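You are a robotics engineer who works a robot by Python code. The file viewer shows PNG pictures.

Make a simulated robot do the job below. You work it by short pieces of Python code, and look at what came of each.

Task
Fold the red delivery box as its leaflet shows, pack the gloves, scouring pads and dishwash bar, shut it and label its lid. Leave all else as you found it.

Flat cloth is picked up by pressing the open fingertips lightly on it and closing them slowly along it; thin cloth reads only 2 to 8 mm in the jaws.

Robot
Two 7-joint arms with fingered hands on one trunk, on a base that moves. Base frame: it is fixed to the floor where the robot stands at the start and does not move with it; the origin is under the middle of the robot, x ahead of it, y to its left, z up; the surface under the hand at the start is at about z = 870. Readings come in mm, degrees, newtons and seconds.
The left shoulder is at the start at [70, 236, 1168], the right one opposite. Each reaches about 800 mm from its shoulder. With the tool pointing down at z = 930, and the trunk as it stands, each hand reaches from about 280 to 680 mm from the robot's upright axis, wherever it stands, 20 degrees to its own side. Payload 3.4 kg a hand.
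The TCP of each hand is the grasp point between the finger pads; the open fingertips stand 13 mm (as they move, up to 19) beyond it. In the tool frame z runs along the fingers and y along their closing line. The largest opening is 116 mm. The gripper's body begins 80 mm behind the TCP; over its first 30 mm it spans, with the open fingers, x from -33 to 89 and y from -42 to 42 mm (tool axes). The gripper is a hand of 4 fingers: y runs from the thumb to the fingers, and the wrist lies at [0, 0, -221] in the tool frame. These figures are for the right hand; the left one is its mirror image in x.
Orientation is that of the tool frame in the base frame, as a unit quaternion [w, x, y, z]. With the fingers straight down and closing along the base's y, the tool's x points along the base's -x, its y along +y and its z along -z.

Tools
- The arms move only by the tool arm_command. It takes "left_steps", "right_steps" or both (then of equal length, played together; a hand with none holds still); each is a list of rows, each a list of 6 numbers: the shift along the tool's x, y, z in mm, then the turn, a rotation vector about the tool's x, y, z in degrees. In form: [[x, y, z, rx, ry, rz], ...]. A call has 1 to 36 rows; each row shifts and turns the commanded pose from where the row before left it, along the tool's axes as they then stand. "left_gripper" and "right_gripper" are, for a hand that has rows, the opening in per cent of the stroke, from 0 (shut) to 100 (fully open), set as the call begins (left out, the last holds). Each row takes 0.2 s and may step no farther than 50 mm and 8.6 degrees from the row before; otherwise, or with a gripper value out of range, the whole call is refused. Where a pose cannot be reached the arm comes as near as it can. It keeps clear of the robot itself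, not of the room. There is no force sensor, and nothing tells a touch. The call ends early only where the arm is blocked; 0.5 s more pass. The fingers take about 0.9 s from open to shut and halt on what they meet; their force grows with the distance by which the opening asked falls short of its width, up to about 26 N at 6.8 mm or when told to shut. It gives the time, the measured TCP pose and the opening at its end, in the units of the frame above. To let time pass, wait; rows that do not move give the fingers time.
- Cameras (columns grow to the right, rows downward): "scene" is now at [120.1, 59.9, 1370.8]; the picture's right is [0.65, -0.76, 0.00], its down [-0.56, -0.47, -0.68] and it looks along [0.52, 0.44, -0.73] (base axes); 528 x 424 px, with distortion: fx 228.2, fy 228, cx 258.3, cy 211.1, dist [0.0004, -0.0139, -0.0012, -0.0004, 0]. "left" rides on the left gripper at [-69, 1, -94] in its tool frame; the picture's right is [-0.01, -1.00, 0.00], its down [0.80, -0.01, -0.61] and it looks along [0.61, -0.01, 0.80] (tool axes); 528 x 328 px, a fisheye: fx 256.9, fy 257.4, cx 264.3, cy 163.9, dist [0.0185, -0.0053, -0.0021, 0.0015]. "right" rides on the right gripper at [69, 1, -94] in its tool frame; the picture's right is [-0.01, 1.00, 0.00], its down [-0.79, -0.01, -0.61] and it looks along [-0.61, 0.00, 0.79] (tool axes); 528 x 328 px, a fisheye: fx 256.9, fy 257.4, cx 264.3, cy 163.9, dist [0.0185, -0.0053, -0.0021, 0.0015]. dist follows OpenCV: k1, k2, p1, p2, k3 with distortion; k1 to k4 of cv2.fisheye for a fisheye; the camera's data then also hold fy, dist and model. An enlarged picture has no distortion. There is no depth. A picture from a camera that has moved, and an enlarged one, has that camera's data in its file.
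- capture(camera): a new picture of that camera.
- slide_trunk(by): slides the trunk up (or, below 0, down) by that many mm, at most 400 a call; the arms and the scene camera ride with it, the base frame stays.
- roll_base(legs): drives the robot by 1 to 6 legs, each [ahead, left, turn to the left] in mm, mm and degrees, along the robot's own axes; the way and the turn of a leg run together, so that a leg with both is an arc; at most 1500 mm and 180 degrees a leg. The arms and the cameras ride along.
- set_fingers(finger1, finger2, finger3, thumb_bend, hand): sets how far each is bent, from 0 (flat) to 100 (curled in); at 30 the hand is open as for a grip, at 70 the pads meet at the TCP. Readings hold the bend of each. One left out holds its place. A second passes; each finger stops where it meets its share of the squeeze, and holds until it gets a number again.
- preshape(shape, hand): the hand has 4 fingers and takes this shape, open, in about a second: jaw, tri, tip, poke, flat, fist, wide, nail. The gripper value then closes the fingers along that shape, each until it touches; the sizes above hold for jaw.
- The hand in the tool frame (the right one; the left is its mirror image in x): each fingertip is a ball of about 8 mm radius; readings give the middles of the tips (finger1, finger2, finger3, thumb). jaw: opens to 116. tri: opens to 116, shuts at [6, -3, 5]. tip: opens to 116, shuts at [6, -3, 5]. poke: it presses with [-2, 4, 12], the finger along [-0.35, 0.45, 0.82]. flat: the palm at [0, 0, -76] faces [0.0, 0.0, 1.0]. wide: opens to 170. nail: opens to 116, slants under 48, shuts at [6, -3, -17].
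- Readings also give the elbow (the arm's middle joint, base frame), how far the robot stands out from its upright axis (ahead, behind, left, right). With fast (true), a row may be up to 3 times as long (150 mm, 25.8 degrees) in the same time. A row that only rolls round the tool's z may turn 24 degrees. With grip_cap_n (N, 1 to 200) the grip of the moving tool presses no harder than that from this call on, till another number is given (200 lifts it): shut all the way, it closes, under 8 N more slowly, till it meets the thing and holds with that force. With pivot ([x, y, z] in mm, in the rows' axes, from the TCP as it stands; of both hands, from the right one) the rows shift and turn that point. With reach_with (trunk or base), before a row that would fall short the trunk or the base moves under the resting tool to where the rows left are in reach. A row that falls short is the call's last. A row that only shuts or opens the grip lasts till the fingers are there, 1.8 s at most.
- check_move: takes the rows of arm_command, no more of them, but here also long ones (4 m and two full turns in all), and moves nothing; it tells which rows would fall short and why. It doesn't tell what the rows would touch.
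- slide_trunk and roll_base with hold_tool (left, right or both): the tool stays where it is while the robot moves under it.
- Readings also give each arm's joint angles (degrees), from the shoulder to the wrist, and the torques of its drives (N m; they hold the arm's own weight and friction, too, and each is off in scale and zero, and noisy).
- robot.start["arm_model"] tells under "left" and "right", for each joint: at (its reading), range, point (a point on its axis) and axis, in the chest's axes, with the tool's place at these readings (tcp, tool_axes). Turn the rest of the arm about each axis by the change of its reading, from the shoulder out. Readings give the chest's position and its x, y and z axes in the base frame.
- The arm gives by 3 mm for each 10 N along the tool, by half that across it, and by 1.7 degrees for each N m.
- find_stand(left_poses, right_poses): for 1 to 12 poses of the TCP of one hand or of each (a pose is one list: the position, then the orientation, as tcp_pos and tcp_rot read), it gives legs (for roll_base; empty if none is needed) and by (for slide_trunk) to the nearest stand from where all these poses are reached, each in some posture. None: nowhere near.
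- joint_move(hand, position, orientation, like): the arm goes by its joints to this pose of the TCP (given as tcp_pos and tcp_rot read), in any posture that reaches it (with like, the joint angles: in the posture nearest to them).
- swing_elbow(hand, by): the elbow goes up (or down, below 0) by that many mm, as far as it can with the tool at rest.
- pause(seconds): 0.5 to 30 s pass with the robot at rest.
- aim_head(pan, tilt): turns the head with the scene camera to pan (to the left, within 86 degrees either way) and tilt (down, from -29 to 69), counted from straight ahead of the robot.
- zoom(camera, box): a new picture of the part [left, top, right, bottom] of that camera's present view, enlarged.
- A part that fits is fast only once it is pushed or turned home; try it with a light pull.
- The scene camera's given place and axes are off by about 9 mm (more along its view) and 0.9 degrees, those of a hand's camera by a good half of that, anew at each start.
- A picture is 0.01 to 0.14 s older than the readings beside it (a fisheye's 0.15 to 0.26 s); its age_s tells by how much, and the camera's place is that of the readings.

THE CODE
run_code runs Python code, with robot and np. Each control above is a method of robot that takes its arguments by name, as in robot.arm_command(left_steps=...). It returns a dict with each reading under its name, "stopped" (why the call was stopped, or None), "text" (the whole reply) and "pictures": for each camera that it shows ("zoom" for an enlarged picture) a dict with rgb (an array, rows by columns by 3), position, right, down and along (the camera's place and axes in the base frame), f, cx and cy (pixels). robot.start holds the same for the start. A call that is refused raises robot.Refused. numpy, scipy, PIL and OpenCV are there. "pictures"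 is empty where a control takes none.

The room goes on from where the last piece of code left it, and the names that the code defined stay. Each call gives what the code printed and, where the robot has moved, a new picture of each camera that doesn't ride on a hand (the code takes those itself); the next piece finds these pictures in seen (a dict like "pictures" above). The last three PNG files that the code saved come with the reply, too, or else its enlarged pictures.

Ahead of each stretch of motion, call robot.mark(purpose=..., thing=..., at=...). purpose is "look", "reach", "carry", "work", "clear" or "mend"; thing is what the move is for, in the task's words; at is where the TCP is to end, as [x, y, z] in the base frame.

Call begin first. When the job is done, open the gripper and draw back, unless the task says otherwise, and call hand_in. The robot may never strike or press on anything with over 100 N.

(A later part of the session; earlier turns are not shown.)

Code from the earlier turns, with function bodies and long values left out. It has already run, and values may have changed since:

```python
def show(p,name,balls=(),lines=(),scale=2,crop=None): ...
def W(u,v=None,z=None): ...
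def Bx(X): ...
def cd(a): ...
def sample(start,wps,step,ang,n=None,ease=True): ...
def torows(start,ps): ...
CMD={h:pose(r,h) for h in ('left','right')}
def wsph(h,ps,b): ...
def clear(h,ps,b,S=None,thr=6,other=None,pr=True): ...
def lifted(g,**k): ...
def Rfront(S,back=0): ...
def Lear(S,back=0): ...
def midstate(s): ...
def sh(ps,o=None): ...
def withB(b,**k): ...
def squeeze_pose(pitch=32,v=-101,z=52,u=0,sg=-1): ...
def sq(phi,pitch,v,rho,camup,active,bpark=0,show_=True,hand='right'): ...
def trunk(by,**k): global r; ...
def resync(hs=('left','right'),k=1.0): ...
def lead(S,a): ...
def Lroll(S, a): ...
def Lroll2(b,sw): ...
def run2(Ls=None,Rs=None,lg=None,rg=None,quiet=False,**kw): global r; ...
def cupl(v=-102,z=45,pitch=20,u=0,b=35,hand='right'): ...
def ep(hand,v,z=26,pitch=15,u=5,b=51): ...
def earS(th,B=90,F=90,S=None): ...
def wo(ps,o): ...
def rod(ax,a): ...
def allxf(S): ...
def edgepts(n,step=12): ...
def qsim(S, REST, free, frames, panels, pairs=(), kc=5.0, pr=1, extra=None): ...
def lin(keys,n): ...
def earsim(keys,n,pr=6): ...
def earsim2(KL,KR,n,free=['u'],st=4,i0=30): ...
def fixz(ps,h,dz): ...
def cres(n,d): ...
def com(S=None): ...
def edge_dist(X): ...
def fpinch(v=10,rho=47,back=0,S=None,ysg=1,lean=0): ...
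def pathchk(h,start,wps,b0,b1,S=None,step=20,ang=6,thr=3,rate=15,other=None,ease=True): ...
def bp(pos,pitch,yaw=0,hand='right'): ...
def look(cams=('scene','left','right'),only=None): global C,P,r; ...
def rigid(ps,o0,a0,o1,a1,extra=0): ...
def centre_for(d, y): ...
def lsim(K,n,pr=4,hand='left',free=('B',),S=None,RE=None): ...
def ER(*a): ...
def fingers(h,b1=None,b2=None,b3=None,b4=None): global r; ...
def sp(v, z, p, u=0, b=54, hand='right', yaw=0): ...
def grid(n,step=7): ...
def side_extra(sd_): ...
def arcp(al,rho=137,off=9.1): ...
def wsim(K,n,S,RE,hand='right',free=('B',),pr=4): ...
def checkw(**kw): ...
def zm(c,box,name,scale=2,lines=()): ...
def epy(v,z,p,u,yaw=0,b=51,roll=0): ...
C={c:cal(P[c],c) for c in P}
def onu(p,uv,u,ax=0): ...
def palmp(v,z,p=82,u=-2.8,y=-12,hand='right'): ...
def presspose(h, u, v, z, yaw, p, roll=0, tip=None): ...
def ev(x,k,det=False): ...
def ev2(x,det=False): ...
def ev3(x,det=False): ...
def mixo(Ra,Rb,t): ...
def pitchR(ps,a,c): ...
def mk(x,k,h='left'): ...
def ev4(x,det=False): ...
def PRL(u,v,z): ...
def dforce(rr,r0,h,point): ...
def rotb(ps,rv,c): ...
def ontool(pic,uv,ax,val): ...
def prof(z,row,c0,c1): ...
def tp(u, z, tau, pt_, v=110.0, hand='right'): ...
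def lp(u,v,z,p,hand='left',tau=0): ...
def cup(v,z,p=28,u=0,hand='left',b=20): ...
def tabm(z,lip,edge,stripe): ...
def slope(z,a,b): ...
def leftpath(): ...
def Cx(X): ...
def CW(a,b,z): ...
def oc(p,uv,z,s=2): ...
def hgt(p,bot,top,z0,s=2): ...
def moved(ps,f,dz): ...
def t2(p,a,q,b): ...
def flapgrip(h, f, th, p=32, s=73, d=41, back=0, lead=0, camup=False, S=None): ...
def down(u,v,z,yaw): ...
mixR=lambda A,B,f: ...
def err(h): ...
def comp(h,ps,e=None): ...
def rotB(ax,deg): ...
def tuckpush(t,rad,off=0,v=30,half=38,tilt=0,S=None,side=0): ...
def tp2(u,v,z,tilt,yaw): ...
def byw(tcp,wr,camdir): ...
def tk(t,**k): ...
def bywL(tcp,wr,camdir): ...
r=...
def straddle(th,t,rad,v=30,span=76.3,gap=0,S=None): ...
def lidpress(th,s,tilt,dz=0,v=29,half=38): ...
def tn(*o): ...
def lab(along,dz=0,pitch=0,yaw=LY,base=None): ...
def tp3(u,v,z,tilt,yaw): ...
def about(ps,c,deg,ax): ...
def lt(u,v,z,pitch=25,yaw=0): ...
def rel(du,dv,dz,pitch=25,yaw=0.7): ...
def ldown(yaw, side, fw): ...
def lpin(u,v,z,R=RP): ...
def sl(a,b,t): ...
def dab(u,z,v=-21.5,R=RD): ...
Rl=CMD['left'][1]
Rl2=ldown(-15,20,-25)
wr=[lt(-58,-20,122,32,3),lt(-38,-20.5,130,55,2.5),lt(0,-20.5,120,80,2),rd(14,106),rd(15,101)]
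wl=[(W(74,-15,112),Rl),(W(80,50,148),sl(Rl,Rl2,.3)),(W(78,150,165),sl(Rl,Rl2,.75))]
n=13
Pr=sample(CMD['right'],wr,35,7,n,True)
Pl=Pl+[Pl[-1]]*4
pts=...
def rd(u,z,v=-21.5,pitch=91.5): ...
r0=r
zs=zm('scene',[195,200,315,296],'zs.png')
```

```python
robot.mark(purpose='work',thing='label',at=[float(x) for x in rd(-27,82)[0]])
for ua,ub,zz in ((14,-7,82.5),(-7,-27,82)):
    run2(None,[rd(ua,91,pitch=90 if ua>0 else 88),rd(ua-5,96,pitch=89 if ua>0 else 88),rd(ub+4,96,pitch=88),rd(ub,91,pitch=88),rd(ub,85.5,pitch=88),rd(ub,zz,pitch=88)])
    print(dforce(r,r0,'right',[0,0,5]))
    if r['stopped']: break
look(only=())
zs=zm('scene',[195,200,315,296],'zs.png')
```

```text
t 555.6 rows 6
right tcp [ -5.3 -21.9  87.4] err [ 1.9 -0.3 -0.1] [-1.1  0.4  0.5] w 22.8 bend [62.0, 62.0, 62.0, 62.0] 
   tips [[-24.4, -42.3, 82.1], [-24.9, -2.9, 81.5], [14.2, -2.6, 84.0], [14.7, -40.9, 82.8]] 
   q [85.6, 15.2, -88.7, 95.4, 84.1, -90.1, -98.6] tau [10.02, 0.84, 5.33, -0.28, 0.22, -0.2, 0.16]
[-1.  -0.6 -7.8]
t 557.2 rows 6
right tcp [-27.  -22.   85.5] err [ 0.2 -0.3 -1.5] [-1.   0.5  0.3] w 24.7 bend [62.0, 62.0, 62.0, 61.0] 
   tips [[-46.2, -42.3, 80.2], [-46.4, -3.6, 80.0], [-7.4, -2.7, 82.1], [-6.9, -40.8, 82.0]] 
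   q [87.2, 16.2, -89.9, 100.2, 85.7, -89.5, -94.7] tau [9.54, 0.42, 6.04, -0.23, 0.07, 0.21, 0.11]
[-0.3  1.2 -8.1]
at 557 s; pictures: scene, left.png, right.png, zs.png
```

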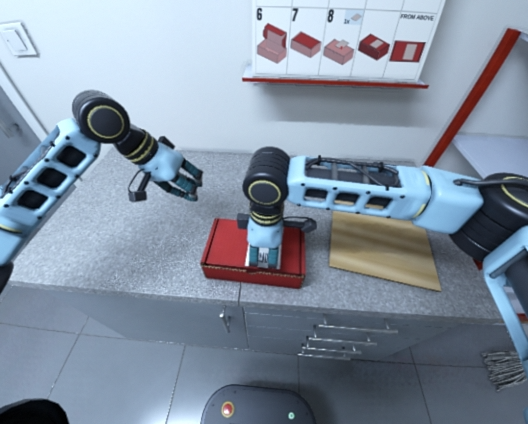

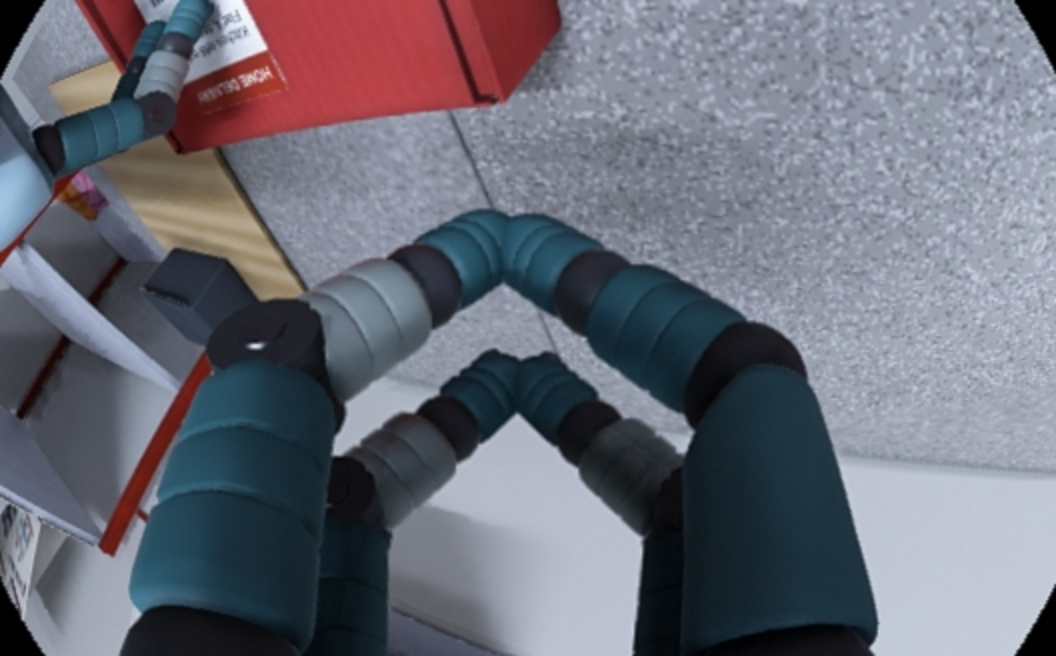

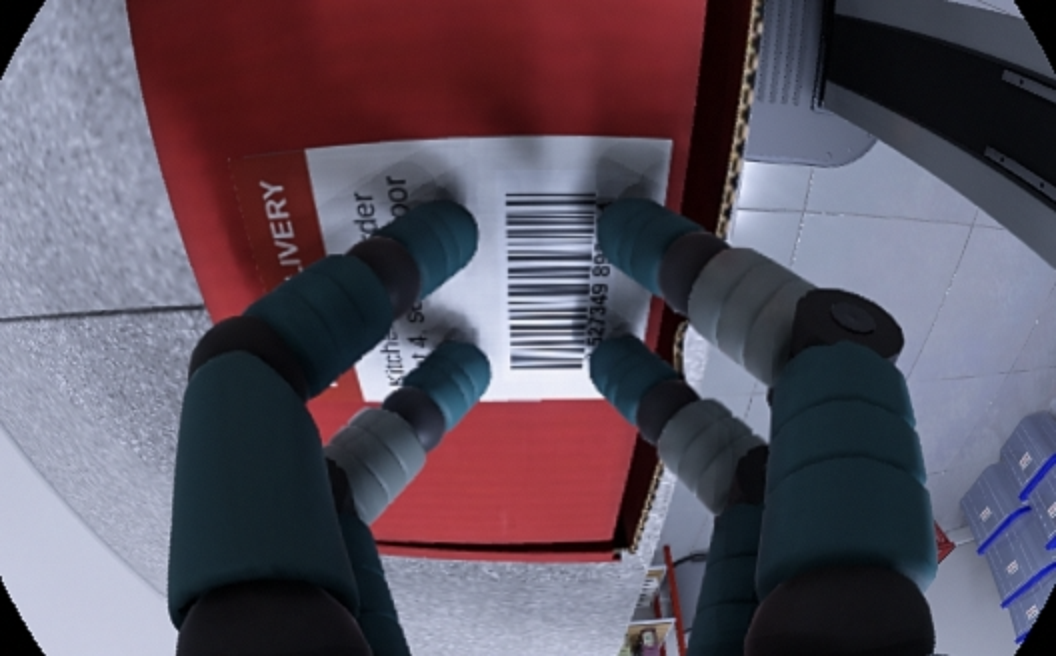

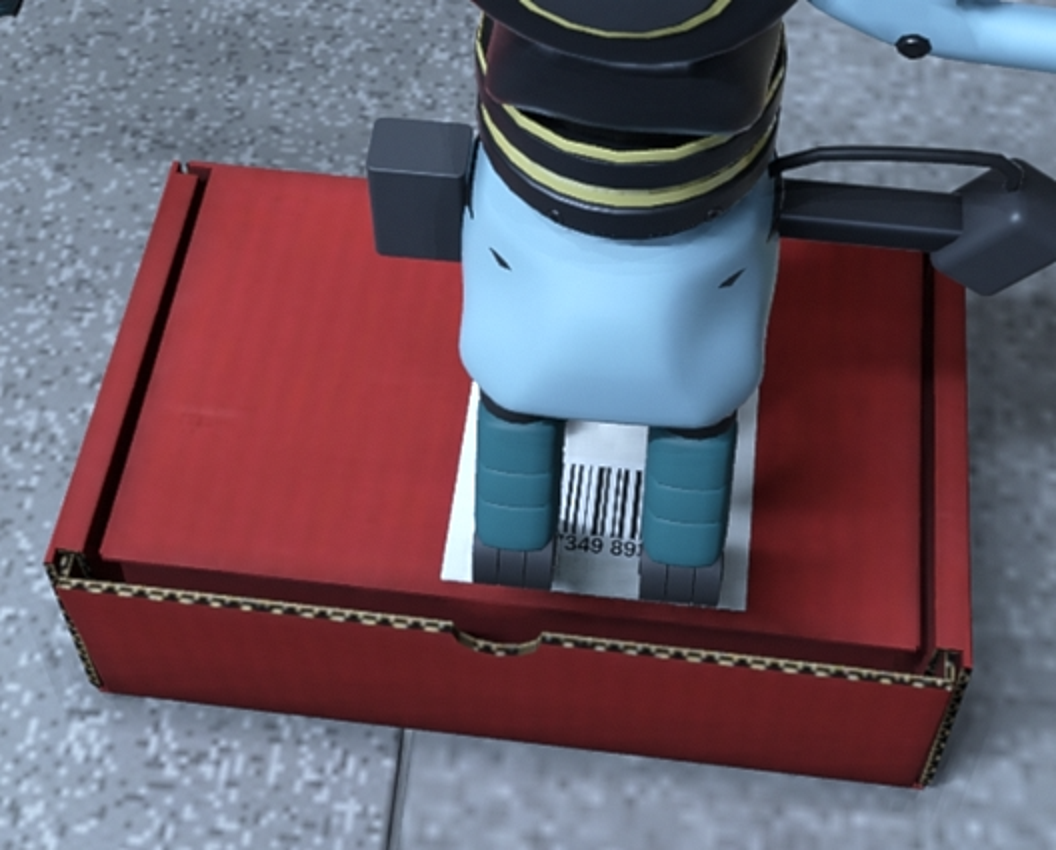

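```python
run2(None,[rd(-27,80.5,pitch=88),rd(-27,79.5,pitch=88)])
print(dforce(r,r0,'right',[0,0,5]))
look(only=())
Rr=lt(0,0,0,72,12)[1]
wr=[rd(-26,100,pitch=88),(W(-15,-50,160),sl(CMD['right'][1],Rr,.4)),(W(5,-175,205),Rr)]
Pr=sample(CMD['right'],wr,35,7,9,True)
Pl=sample(CMD['left'],[(W(55,235,205),Rl2)],35,7,9,True)
c=robot.check_move(left_steps=torows(CMD['left'],Pl),right_steps=torows(CMD['right'],Pr)); print(c['text'])
for a,b in zip(Pl,Pr): print(Bx(a[0]).round(),Bx(b[0]).round())
```

```text
t 557.7 rows 2
right tcp [-25.8 -22.8  86.9] err [ 1.3 -1.1  2.4] [-1.1  0.3  0.2] w 23.0 bend [62.0, 62.0, 62.0, 62.0] 
   tips [[-45.1, -43.0, 81.6], [-45.2, -4.3, 81.3], [-6.2, -3.5, 83.5], [-5.6, -41.6, 82.3]] 
   q [87.2, 16.1, -89.9, 100.1, 85.5, -89.5, -94.7] tau [8.07, 0.15, 4.1, 0.44, 0.55, 0.25, 0.2]
[ -2.2   1.4 -12.8]
every row is in reach
left fingertips at the last pose, as now bent (base frame): [[412.0, 374.0, 1066.0], [447.0, 376.0, 1081.0], [448.0, 386.0, 1078.0], [413.0, 383.0, 1064.0]]
right fingertips at the last pose, as now bent (base frame): [[414.0, -55.0, 1065.0], [403.0, -18.0, 1064.0], [439.0, -7.0, 1077.0], [451.0, -43.0, 1077.0]]
[ 75. 159. 169.] [-27. -22.  94.]
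[ 73. 169. 174.] [-23. -29. 119.]
[ 70. 178. 178.] [-18. -42. 144.]
[ 68. 188. 183.] [-13. -60. 164.]
[ 65. 197. 187.] [ -9. -87. 173.]
[ 63. 207. 192.] [  -5. -114.  183.]
[ 60. 216. 196.] [  -0. -141.  193.]
[ 58. 226. 201.] [   4. -166.  202.]
[ 55. 235. 205.] [   5. -175.  205.]
at 558 s; pictures: scene, scene.png, left.png, right.png
```

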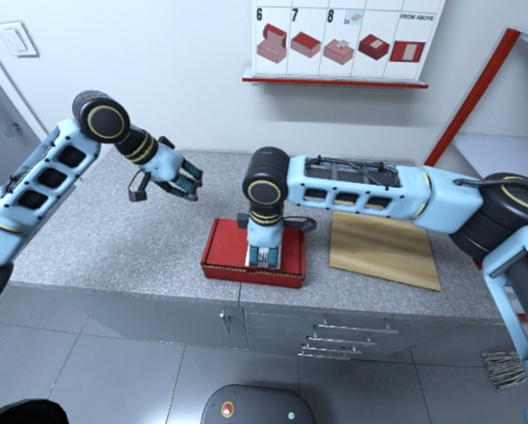

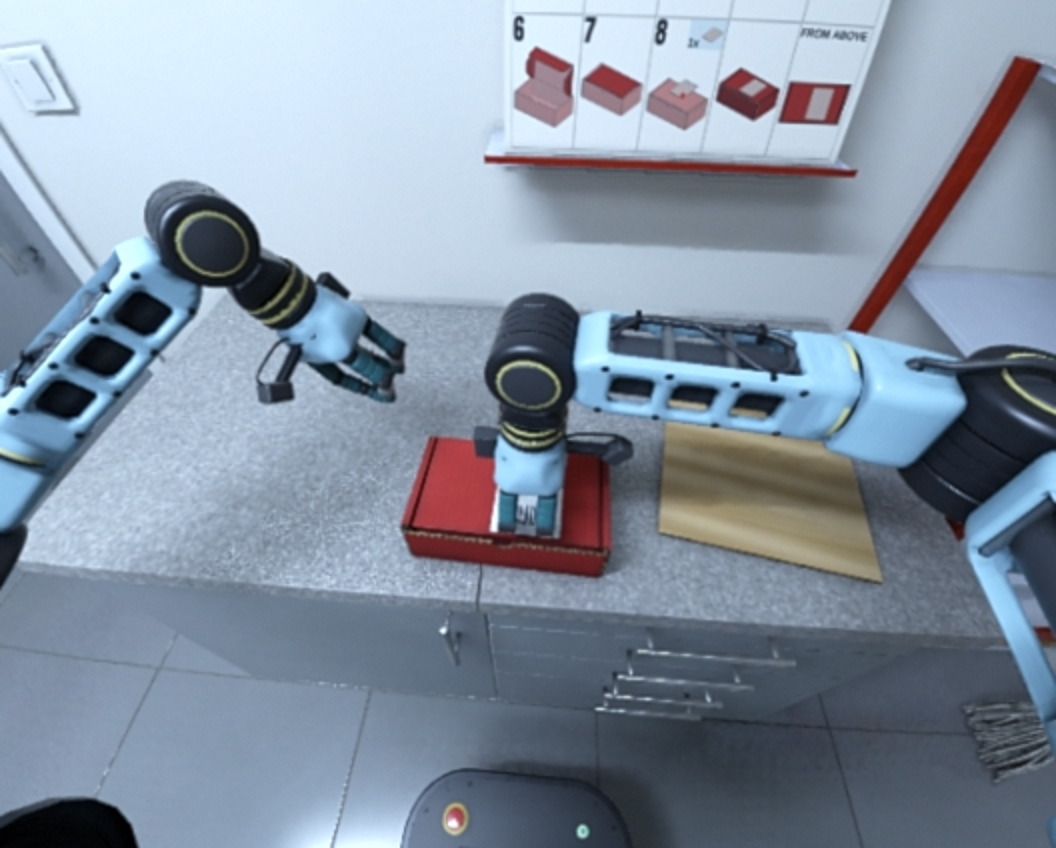

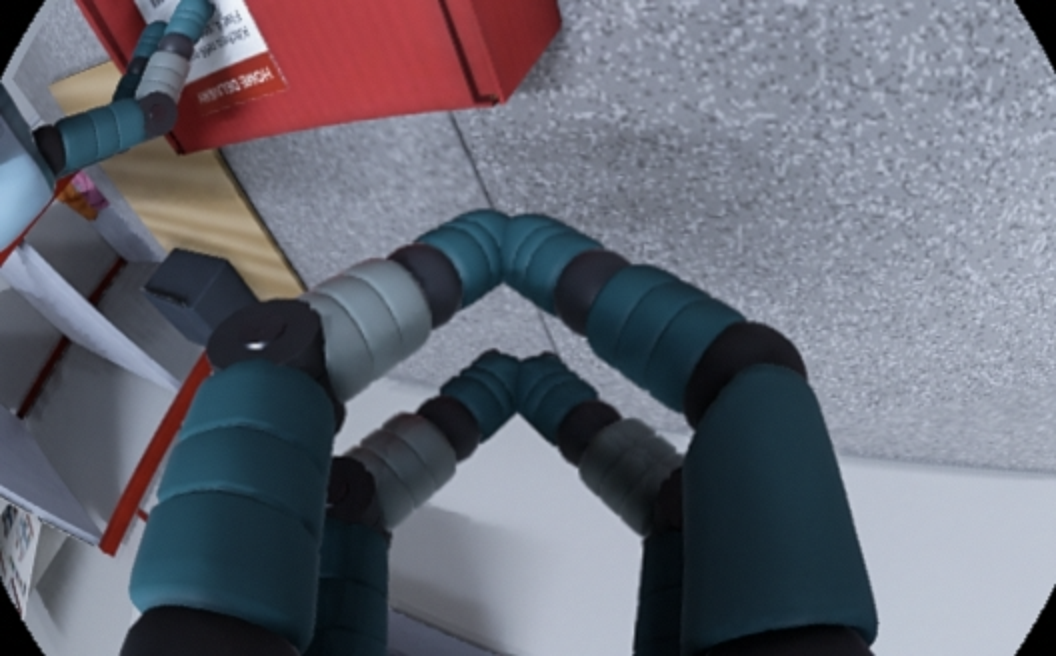

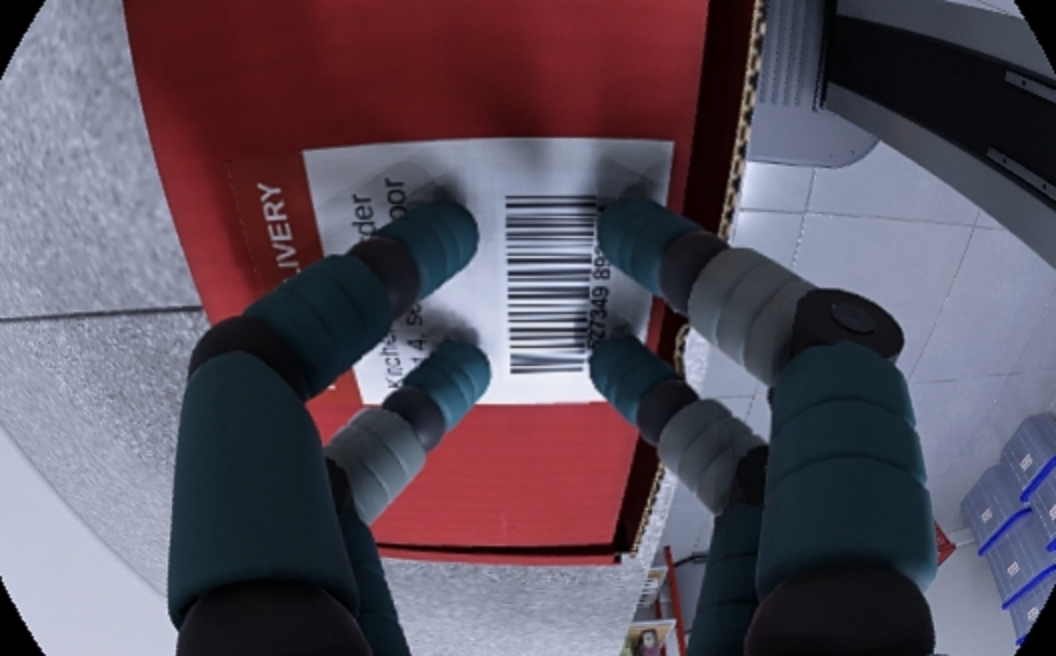

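```python
robot.mark(purpose='clear',thing='label',at=[float(x) for x in Pr[-1][0]])
run2(Pl[:2],Pr[:2],quiet=True)
run2(Pl[2:],Pr[2:],lg=55,rg=55)
look(only=())
zs=zm('scene',[195,200,315,296],'zs.png')
show(C['scene'],'scene.png')
show(C['right'],'right.png')
```

```text
t 561.1 rows 7
left tcp [ 45.4 236.1 204.3] err [-9.6  1.1 -0.7] [ 0.  -0.4  0.9] w 93.4 bend [38.0, 38.0, 38.0, 38.0] 
   tips [[18.0, 186.6, 210.8], [51.6, 182.7, 226.0], [77.3, 282.5, 189.5], [43.0, 286.2, 173.9]] 
   q [45.5, 67.0, -24.5, 110.5, 92.5, -86.8, -67.7] tau [7.19, 7.47, 5.75, 2.06, 0.12, 0.17, 0.1]
right tcp [   6.3 -173.5  204.7] err [ 1.3  1.5 -0.3] [-1.3  0.6  0. ] w 93.5 bend [38.0, 38.0, 38.0, 38.0] 
   tips [[-39.6, -202.6, 183.6], [-47.5, -165.2, 183.2], [54.9, -144.0, 217.2], [62.4, -181.5, 216.7]] 
   q [97.0, 49.5, -79.1, 123.1, 86.8, -94.3, -116.8] tau [10.52, 0.42, 7.26, -1.45, -0.32, 0.08, 0.16]
at 561 s; pictures: scene, zs.png, scene.png, right.png
```

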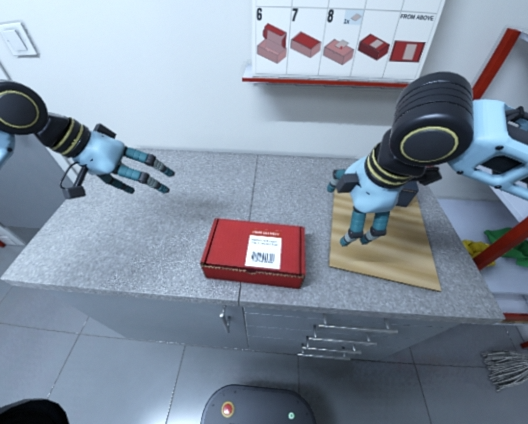

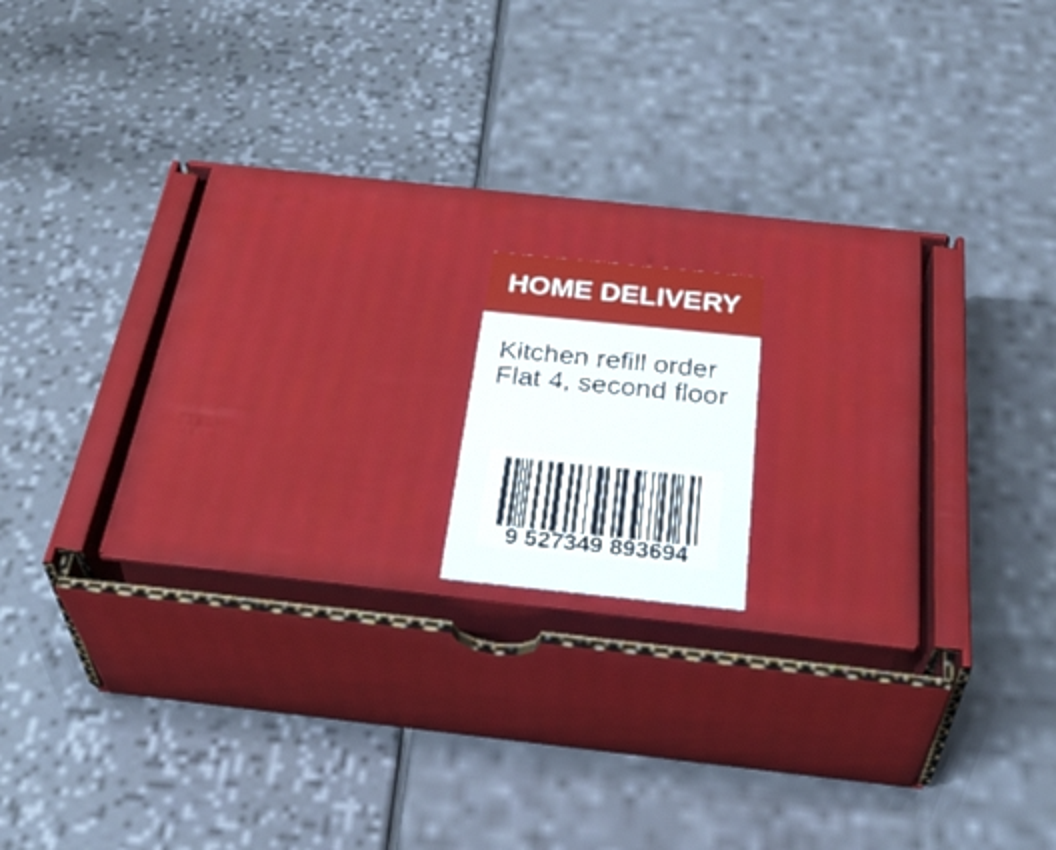

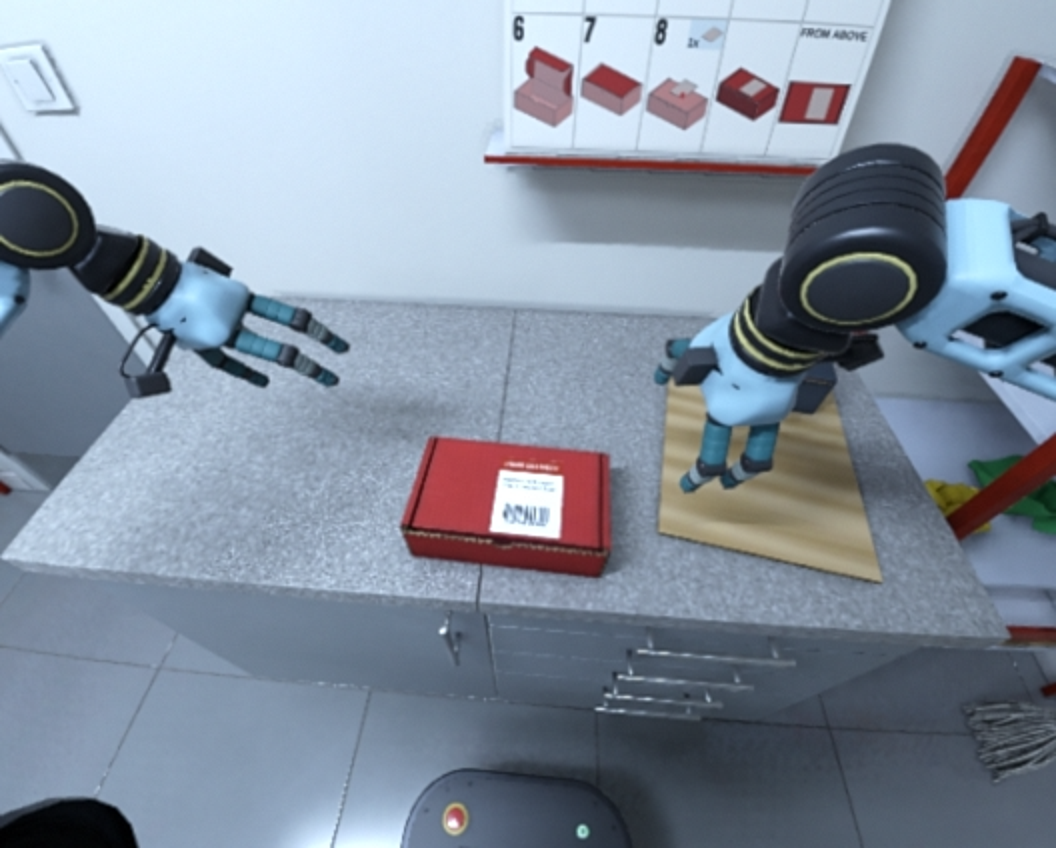

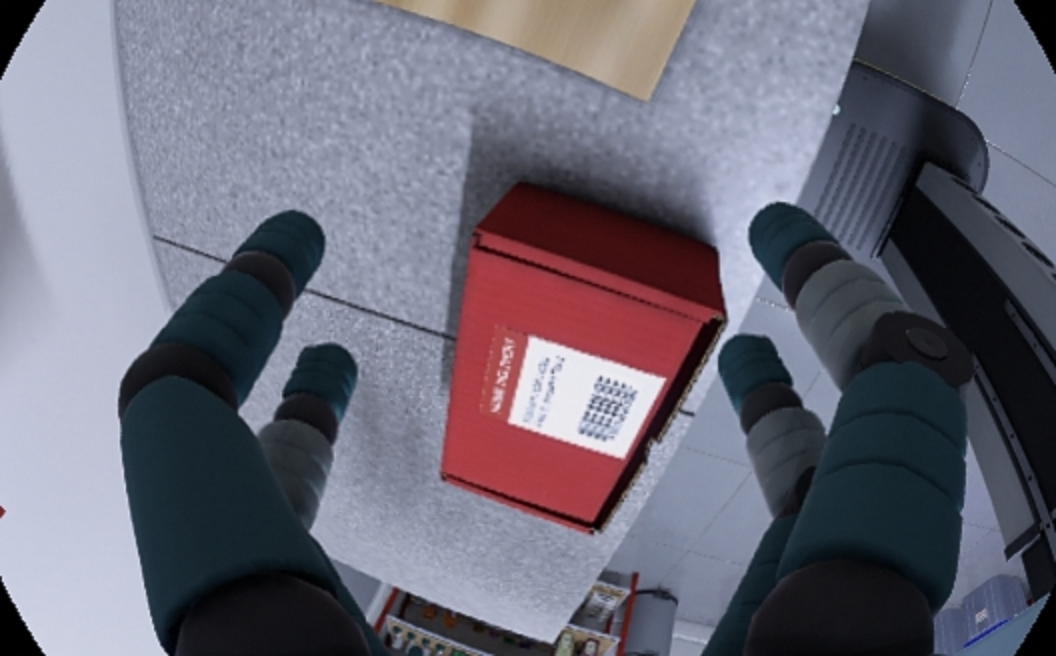

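```python
zr=zm('right',[205,80,385,275],'zr.png')
zr2=zm('right',[230,150,345,240],'zr2.png')
pts=dict(lidBL=(212,165),lidBR=(921,233),lidFL=(101,558),lidFR=(920,649),nearL=(440,578),nearR=(746,610),farL=(494,251),farR=(765,275))
for k,v in pts.items(): print(k,onu(zs,v,74.5,2).round(1))
show(C['left'],'left.png')
```

```text
lidBL [ 65.8 102.9  74.5]
lidBR [  65.8 -102.2   74.5]
lidFL [-61.5 101.4  74.5]
lidFR [ -61.4 -101.8   74.5]
nearL [-56.7  16.5  74.5]
nearR [-56.2 -59.4  74.5]
farL [44.9 17.1 74.5]
farR [ 45.8 -59.   74.5]
at 561 s; pictures: zr.png, zr2.png, left.png
```

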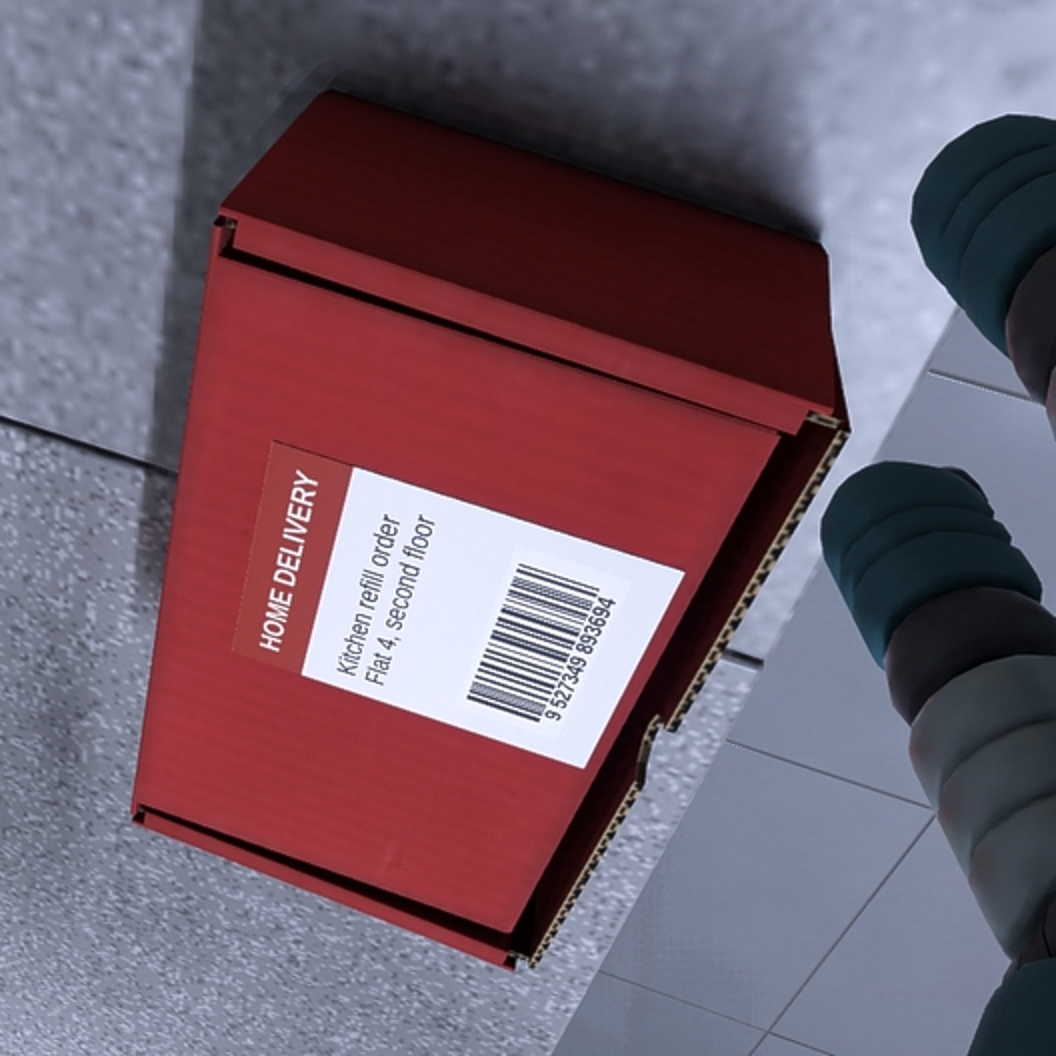

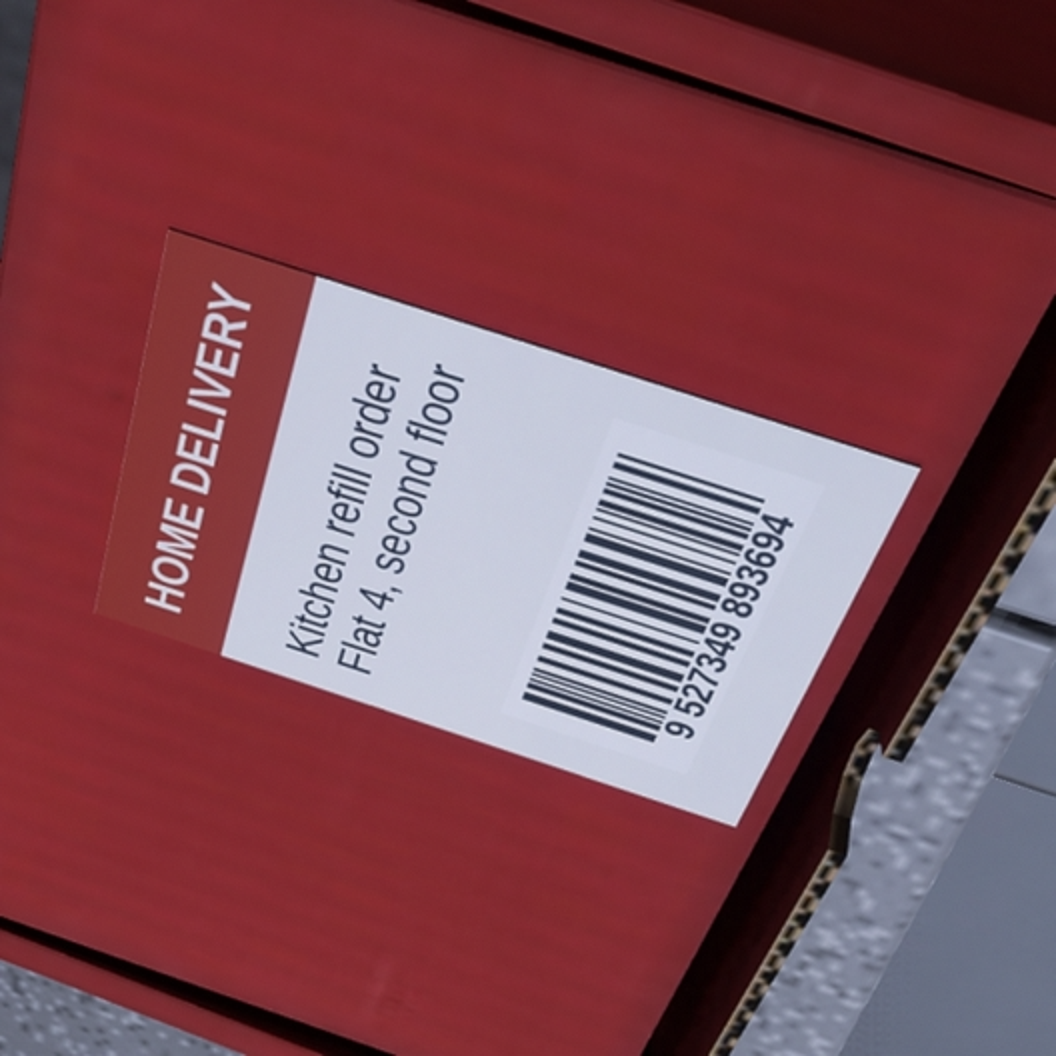

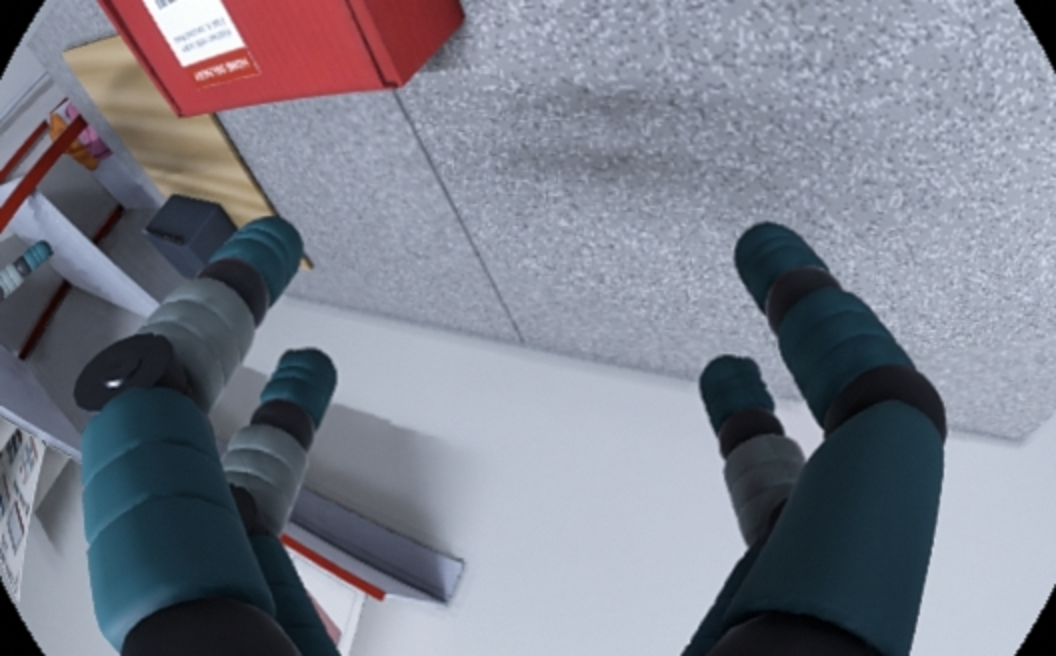

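Request:
hand_in()

```text
Handed in.
```

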